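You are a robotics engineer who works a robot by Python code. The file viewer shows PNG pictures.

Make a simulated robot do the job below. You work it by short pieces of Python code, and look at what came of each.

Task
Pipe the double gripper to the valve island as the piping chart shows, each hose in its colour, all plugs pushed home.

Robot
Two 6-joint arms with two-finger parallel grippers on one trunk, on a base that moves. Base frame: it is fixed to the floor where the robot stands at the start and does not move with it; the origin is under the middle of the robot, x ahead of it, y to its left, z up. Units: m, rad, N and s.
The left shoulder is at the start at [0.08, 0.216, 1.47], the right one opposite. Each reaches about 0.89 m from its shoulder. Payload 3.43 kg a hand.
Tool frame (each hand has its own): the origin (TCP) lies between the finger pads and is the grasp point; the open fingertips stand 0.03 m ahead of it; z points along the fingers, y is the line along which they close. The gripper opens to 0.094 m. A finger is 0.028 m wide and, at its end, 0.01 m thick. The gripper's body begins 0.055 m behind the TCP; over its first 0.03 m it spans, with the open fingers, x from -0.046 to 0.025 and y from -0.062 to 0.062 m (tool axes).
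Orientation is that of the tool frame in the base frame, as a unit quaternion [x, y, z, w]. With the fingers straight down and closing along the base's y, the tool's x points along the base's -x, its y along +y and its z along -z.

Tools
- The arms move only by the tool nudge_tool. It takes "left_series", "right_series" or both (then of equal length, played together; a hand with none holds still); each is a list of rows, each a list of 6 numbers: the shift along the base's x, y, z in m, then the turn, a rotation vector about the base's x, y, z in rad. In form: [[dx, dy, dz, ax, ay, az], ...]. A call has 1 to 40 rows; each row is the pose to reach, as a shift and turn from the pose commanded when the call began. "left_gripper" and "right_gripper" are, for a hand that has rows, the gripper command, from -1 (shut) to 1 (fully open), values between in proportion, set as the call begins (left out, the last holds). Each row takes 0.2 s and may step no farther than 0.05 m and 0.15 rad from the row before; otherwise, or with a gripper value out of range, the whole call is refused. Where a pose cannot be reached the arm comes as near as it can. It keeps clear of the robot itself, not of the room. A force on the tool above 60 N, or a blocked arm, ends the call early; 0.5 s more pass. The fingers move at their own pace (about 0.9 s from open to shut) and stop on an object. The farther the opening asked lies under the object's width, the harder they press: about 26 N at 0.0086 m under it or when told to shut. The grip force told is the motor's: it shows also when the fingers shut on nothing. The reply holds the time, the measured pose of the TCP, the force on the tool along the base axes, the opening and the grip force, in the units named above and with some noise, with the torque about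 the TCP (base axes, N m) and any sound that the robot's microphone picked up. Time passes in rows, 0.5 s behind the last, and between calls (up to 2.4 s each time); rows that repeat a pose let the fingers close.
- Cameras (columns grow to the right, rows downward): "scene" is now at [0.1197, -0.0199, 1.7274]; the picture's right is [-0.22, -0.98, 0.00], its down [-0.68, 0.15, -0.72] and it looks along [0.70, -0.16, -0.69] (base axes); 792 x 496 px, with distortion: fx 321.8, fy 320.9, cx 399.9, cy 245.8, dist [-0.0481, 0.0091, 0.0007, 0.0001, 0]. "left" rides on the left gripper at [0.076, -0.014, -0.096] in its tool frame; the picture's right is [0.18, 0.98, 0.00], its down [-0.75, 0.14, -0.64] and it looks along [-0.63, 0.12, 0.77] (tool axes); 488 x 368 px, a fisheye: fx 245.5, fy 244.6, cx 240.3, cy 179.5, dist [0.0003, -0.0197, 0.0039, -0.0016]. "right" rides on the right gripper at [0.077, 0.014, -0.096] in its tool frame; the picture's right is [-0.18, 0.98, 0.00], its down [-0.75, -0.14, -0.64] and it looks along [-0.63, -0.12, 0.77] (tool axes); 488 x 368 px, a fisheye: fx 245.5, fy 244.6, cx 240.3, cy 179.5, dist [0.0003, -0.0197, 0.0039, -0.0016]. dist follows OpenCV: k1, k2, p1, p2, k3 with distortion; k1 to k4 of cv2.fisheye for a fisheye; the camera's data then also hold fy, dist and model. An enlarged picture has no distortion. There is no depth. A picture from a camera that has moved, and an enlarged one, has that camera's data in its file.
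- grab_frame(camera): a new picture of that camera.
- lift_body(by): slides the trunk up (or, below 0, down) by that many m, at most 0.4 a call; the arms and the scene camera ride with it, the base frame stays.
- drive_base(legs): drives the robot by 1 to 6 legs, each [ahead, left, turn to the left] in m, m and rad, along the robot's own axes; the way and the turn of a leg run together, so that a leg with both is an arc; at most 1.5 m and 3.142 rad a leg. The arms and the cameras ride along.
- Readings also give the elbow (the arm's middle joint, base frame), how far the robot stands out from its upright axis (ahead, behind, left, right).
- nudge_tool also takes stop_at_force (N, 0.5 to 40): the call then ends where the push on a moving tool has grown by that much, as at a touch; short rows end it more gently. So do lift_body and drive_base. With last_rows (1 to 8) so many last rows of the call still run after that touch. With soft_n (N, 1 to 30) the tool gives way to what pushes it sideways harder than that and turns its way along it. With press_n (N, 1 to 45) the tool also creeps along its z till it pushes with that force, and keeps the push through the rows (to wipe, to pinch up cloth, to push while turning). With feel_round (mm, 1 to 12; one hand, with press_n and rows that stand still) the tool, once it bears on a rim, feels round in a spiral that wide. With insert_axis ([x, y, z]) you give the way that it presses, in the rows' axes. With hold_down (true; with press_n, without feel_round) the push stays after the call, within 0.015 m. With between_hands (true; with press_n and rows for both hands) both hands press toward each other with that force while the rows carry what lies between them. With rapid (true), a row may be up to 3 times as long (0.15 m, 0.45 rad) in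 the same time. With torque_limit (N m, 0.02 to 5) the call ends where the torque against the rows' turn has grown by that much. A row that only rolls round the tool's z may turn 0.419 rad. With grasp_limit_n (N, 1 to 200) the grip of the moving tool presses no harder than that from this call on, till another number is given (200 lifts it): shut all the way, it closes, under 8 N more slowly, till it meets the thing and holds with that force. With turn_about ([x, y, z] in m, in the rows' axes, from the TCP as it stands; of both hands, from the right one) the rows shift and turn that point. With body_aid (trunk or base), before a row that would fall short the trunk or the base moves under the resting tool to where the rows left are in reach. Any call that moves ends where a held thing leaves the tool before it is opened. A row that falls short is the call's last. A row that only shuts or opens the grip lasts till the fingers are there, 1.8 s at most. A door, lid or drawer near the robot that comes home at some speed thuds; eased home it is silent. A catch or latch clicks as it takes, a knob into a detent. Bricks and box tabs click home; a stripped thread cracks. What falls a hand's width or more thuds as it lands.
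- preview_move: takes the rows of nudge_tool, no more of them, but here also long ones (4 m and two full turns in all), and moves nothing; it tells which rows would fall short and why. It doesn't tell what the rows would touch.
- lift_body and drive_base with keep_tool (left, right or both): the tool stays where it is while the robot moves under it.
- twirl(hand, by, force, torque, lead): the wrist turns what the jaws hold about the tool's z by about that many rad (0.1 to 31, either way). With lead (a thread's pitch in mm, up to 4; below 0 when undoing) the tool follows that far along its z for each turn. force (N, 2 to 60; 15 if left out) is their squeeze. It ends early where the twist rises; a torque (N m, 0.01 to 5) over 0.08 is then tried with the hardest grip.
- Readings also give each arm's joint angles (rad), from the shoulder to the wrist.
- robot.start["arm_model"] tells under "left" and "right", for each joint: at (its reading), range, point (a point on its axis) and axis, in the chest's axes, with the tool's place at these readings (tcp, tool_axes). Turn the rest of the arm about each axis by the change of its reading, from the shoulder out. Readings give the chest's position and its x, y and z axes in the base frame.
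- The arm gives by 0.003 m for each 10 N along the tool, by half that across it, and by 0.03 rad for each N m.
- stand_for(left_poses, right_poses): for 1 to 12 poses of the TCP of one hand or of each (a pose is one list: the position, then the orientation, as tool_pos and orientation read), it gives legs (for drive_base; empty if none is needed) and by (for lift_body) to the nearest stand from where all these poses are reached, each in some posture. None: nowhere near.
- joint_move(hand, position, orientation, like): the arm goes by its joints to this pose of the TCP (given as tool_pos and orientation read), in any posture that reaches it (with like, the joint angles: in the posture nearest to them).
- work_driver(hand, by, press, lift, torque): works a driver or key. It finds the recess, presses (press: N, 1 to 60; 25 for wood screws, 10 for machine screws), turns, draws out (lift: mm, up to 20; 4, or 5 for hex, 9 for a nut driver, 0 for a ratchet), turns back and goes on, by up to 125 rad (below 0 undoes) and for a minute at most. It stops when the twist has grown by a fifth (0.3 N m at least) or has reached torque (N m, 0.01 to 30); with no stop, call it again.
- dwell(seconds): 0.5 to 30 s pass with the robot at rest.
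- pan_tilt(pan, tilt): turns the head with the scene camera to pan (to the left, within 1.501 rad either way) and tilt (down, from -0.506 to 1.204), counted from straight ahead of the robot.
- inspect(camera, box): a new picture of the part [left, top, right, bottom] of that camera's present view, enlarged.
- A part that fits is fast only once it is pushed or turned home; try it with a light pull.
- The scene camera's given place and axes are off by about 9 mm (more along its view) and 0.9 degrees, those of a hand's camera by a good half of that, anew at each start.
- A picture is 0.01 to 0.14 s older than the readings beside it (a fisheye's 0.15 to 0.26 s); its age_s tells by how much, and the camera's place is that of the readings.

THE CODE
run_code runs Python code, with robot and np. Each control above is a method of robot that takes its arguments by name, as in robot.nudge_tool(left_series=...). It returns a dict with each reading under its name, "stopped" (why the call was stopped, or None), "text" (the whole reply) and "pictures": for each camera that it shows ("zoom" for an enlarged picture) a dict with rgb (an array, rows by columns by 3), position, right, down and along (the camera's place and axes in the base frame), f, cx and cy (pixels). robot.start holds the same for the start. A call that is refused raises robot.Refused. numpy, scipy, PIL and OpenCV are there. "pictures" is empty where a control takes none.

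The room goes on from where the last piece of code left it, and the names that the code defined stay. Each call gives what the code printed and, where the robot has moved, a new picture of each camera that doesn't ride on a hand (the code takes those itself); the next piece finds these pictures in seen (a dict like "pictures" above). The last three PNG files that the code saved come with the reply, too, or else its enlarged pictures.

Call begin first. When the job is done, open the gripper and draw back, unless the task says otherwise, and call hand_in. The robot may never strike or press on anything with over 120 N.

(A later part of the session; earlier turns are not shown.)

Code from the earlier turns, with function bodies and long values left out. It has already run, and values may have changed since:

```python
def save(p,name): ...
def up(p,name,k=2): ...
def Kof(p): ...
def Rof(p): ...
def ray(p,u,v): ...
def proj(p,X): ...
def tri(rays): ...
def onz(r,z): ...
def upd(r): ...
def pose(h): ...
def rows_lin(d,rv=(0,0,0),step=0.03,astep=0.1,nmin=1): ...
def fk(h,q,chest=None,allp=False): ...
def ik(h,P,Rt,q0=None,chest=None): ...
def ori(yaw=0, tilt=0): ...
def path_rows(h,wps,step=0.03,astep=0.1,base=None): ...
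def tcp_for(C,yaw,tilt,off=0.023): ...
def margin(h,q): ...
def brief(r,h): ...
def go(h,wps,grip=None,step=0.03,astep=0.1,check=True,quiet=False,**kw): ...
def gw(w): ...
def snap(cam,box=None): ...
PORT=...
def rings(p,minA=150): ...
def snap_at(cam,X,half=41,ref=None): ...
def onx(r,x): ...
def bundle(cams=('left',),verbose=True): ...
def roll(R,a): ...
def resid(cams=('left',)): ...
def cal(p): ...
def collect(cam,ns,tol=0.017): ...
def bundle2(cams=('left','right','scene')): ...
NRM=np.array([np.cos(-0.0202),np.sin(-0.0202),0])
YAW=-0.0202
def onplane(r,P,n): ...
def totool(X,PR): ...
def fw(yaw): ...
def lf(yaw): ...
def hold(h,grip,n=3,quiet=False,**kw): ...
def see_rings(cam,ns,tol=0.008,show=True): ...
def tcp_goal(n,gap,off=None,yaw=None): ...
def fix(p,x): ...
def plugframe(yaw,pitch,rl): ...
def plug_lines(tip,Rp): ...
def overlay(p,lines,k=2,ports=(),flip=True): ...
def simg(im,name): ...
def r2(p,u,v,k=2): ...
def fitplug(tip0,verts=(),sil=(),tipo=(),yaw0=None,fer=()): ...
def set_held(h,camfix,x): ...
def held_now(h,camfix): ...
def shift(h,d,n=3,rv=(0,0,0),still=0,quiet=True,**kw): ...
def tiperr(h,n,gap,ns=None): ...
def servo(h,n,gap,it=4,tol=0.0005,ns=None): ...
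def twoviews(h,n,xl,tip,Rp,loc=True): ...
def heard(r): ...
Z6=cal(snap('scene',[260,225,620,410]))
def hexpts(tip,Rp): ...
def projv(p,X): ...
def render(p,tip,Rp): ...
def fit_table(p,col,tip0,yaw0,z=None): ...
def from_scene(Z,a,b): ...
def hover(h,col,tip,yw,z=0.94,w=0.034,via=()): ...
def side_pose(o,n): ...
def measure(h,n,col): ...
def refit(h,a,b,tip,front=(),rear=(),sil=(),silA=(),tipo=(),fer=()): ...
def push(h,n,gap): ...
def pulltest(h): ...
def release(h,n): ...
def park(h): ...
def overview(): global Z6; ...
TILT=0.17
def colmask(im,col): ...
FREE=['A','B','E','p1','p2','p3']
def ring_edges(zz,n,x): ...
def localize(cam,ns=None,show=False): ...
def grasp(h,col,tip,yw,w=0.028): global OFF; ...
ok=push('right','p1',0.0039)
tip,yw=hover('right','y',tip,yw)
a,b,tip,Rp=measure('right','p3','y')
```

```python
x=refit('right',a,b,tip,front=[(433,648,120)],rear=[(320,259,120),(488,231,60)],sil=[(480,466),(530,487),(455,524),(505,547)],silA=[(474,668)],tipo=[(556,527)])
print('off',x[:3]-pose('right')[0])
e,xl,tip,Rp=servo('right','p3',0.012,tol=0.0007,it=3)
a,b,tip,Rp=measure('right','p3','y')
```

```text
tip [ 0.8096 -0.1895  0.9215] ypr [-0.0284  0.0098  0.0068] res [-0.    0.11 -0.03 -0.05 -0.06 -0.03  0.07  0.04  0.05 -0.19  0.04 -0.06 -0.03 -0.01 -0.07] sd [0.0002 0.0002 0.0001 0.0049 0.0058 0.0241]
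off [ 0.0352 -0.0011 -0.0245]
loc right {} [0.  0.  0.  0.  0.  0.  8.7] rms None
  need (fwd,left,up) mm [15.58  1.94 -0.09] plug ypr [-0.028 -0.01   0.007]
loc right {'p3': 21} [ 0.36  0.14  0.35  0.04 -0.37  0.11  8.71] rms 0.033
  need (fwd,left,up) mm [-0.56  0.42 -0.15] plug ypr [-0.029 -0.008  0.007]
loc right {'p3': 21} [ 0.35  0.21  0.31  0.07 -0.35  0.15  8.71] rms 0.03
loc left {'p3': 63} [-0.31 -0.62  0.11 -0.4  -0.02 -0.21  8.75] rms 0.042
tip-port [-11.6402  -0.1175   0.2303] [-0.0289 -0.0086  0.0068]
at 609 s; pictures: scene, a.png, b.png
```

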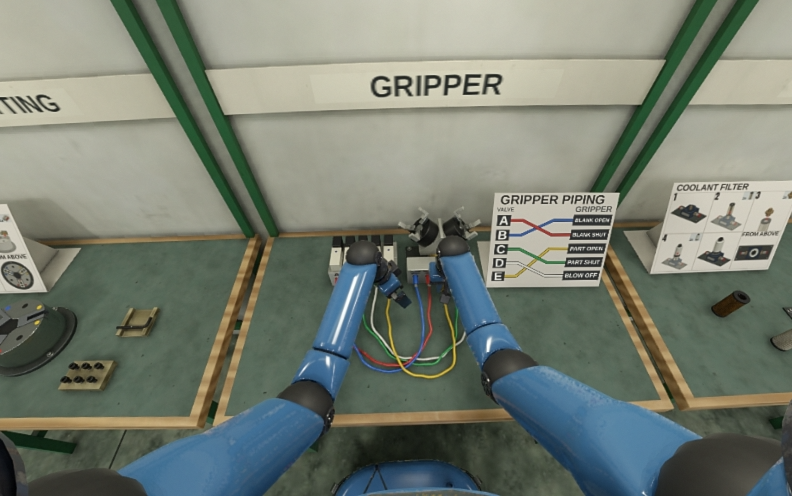

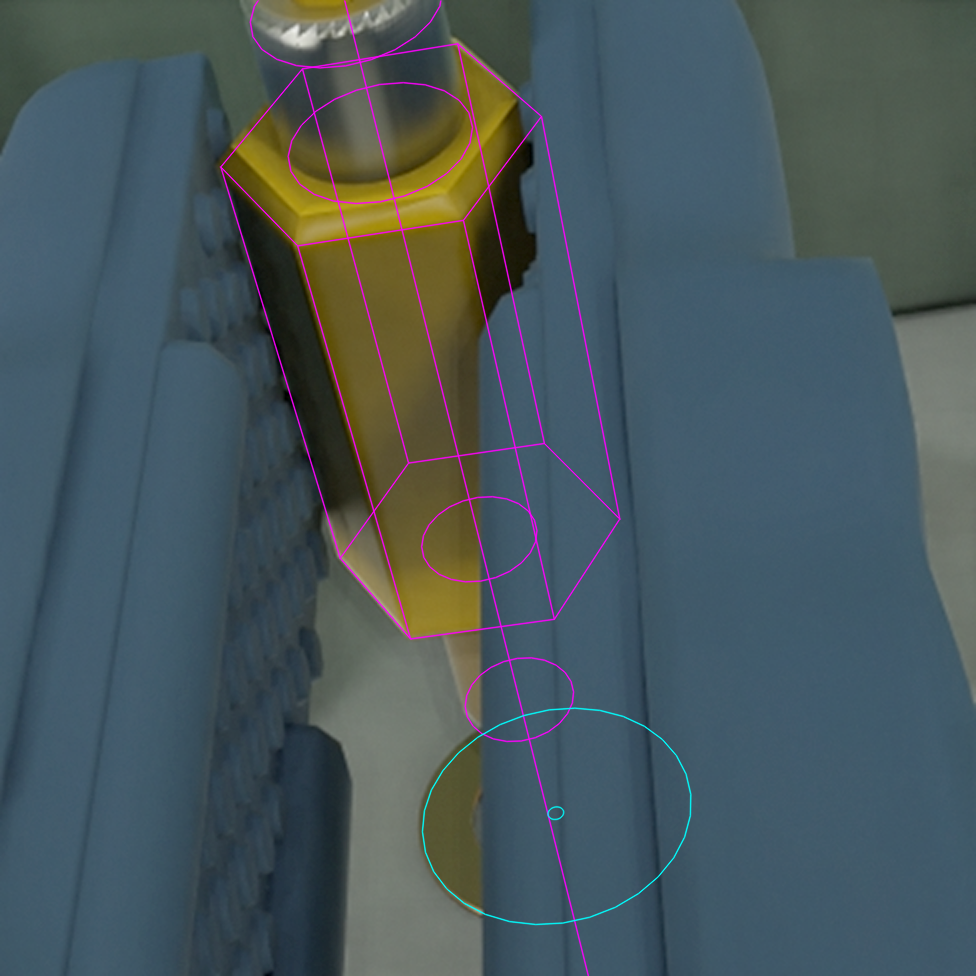

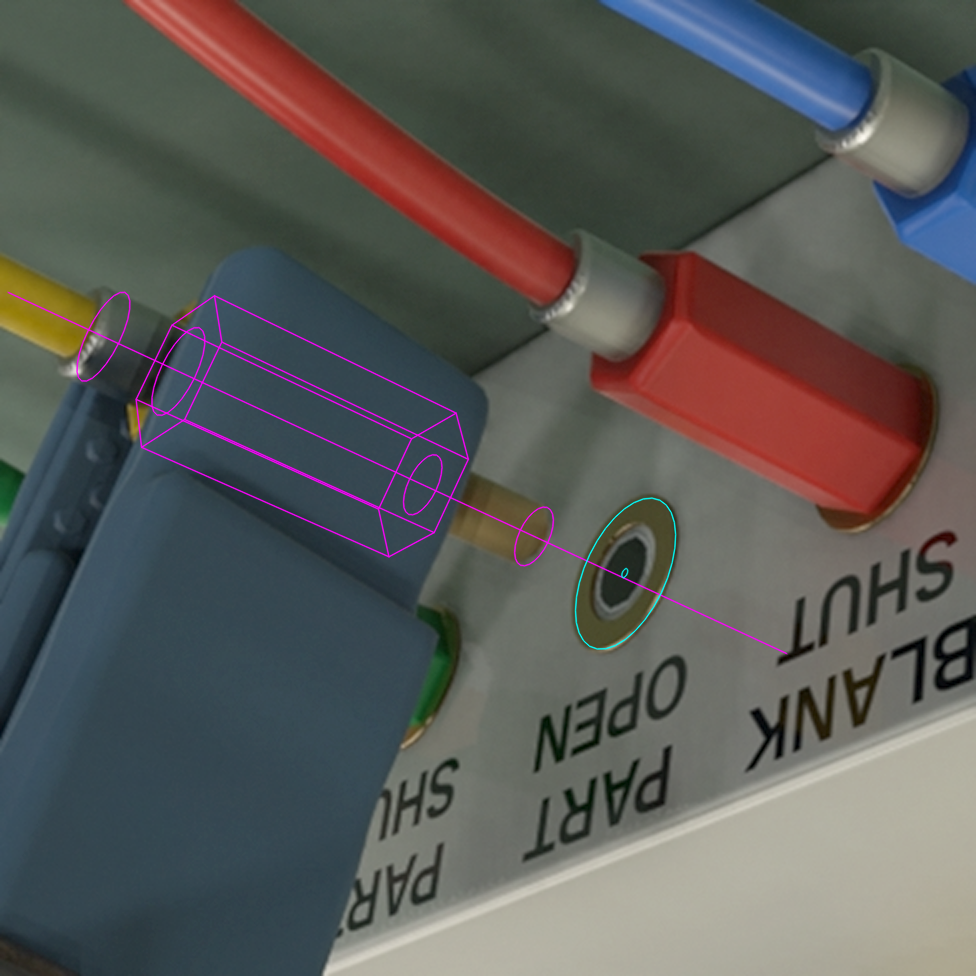

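```python
e,xl,tip,Rp=servo('right','p3',0.004,tol=0.0007,it=3)
assert np.linalg.norm(e-NRM*(e@NRM))<0.001
ok=push('right','p3',0.004+e@NRM);print(ok)
if ok and pulltest('right'):
    release('right','p3');park('right');park('left');overview()
```

```text
loc right {'p3': 22} [ 0.38  0.25  0.32  0.08 -0.38  0.17  8.71] rms 0.033
  need (fwd,left,up) mm [ 7.6   0.31 -0.25] plug ypr [-0.029 -0.009  0.007]
loc right {'p3': 23} [ 0.39  1.07  0.14  0.31 -0.3   0.43  8.71] rms 0.039
  need (fwd,left,up) mm [ 0.05 -0.16  0.38] plug ypr [-0.029 -0.008  0.005]
0 depth 1.8 [0.4 1.8] [-1.48 -0.29  0.83] []
1 depth 7.3 [1.  0.4] [-2.98 -0.2   0.34] []
2 depth 8.9 [-0.6  1.8] [-6.62  0.32  1.66] []
3 depth 10.6 [0.1 2.5] [-12.39   0.48   2.39] []
4 depth 14.5 [-0.2  0.4] [-12.01   0.55   2.35] ['heard: snap']
5 depth 14.5 [-0.2  0.5] [-15.56   0.6    3.63] []
True
pull [4.9, 0.06, 0.16] moved mm -0.5 []
unloaded [-0.29, -0.28, 1.06]
at 637 s; pictures: scene, a.png, c.png
```

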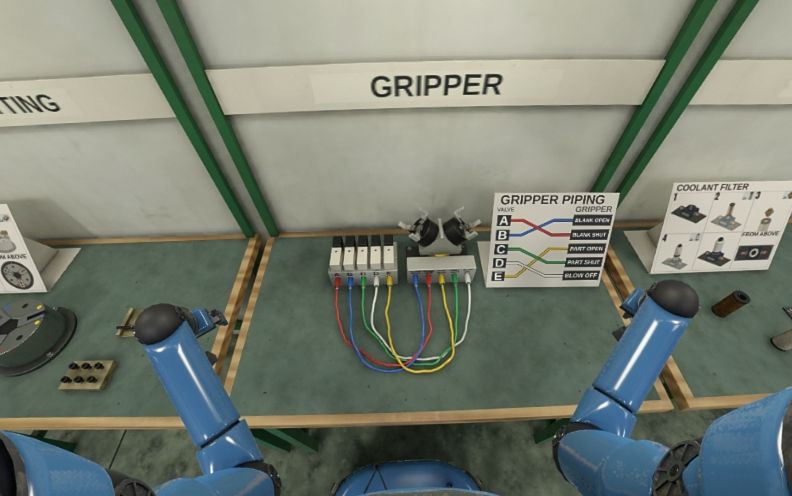

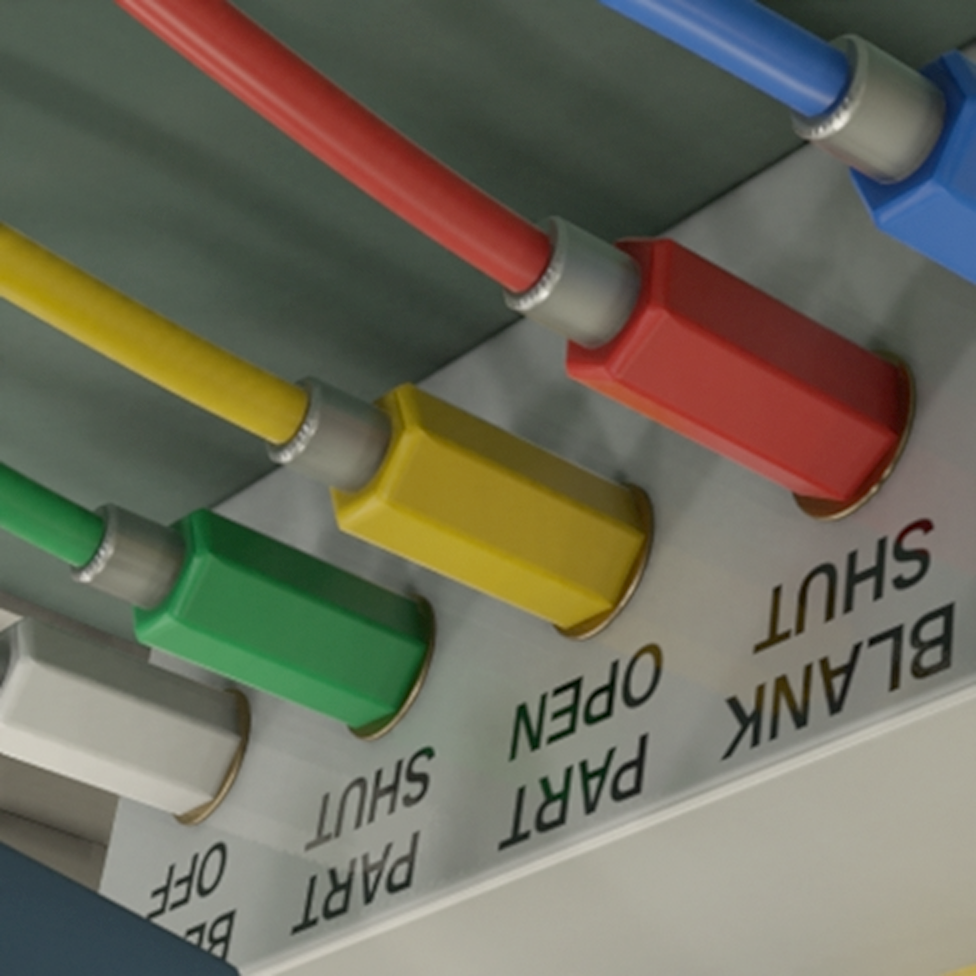

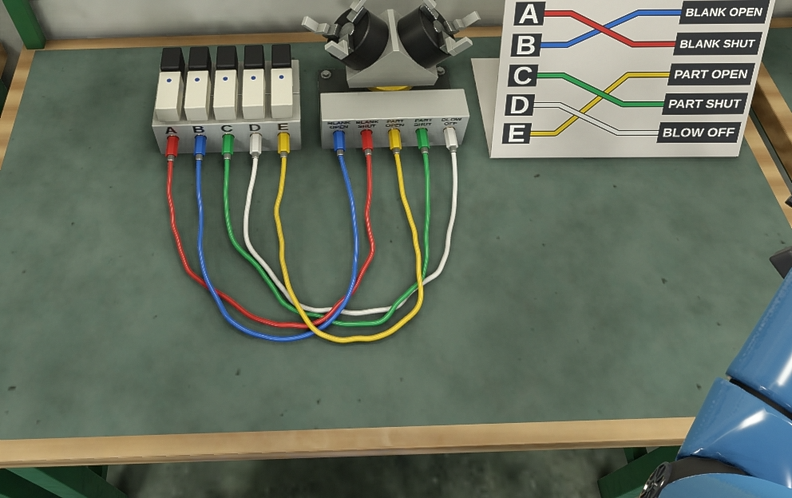

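```python
go('left',[([0.68,0.28,1.04],ori(-0.2,0.4)),([0.752,0.19,1.01],ori(-0.95,0.3))],grip=1,quiet=True)
upd(robot.dwell(seconds=0.6))
z=cal(snap_at('left',PORT['C']-NRM*0.015,half=85));simg(overlay(z,[]),'a.png')
park('left')
go('right',[([0.66,-0.45,1.05],ori(0.1,0.4)),([0.735,-0.30,1.01],ori(0.8,0.3))],grip=1,quiet=True)
upd(robot.dwell(seconds=0.6))
z=cal(snap_at('right',PORT['p3']-NRM*0.015,half=85));simg(overlay(z,[]),'b.png')
park('right')
r=upd(robot.dwell(seconds=5));print(r['text'])
z=snap('scene',[315,185,625,385]);save(z,'c.png')
```

```text
t: 658.4
left_tool_pos: [0.6211, 0.4191, 1.0599]
left_orientation: [-0.286, 0.932, 0.065, 0.213]
left_wrist_force: [0.2, 1.1, -0.3]
left_mean force: [0.06, 0.12, 0.09]
left_ft_torque: [-0.01, 0.0, 0.01]
left_width: 0.0939
left_grasp_force: 0.0
left_joint angles: [0.604, 0.058, 0.0, 1.965, 0.003, -1.573, -0.007]
left_elbow: [0.2968, 0.1968, 1.1388]
right_tool_pos: [0.5995, -0.6198, 1.0617]
right_orientation: [0.425, 0.877, -0.095, 0.201]
right_wrist_force: [-0.9, 0.7, 0.2]
right_mean force: [0.08, 0.06, 0.01]
right_ft_torque: [0.02, -0.01, -0.01]
right_width: 0.0937
right_grasp_force: 0.0
right_joint angles: [0.771, 0.188, 0.0, 1.803, -0.052, -1.545, 0.124]
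right_elbow: [0.3271, -0.3389, 1.1507]
trunk travel left (down, up): [-0.831, 0.009]
robot x, y, heading: [0.1687, -0.0551, 0.001]
stands out: [0.503, 0.369, 0.531, 0.625]
chest position: [0.171, -0.05, 1.4994]
chest axes: [[1.0, -0.0001, -0.0002], [0.0001, 1.0, 0.0], [0.0002, 0.0, 1.0]]
head pan, tilt: [-0.049, 0.899]
at 658 s; pictures: scene, a.png, b.png, c.png
```

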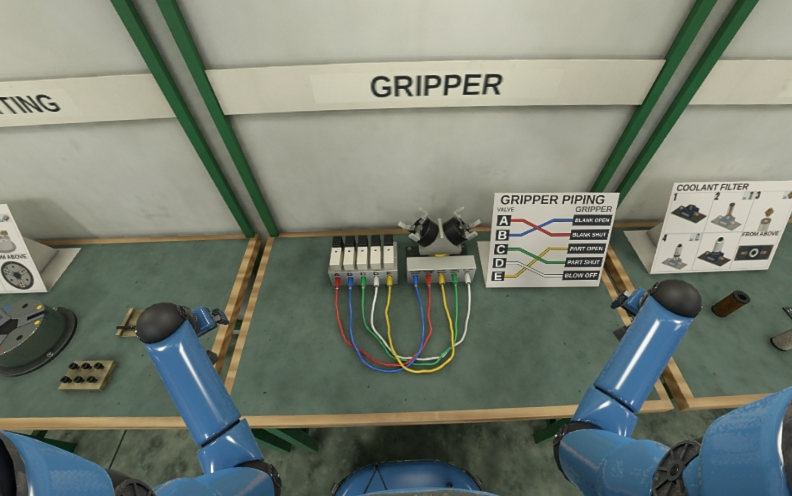

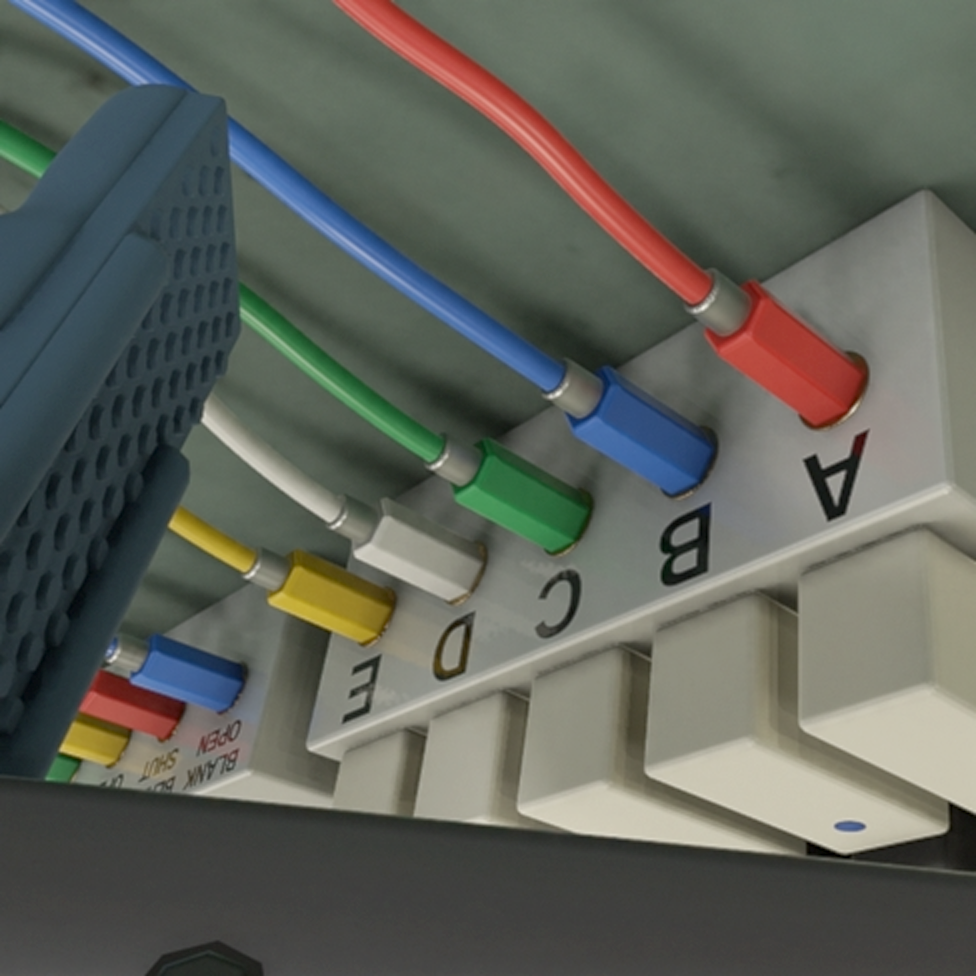

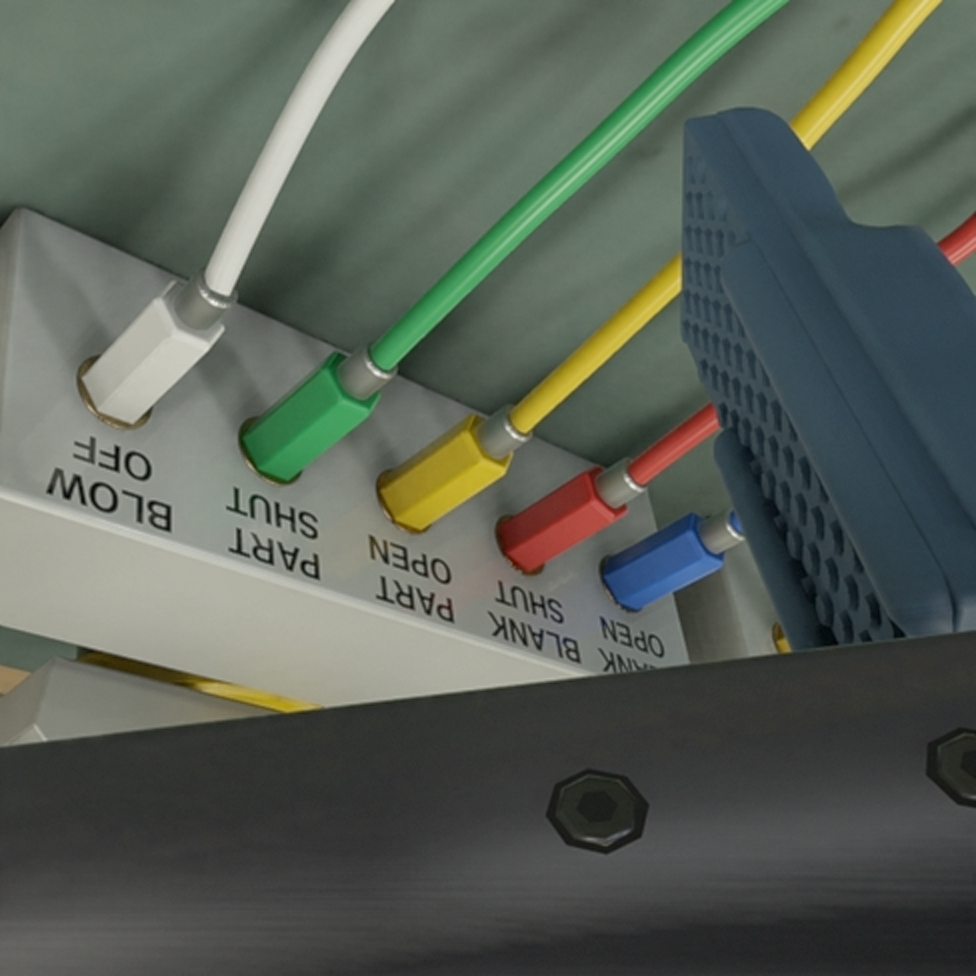

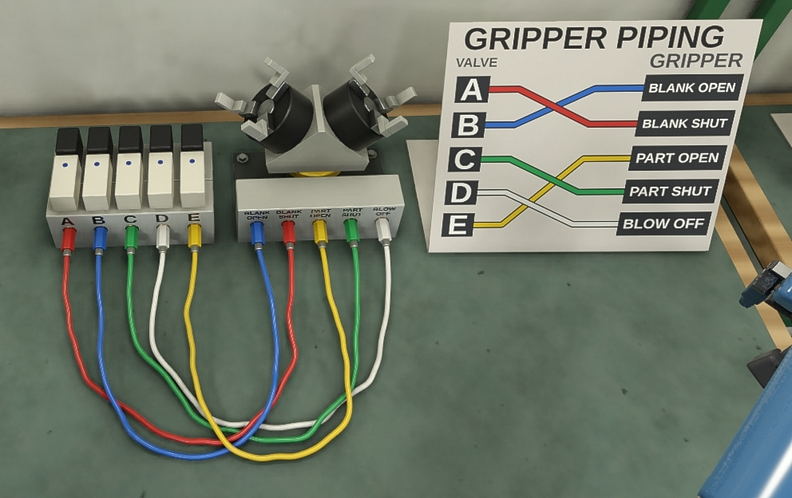

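Request:
hand_in()

```text
Handed in.
```

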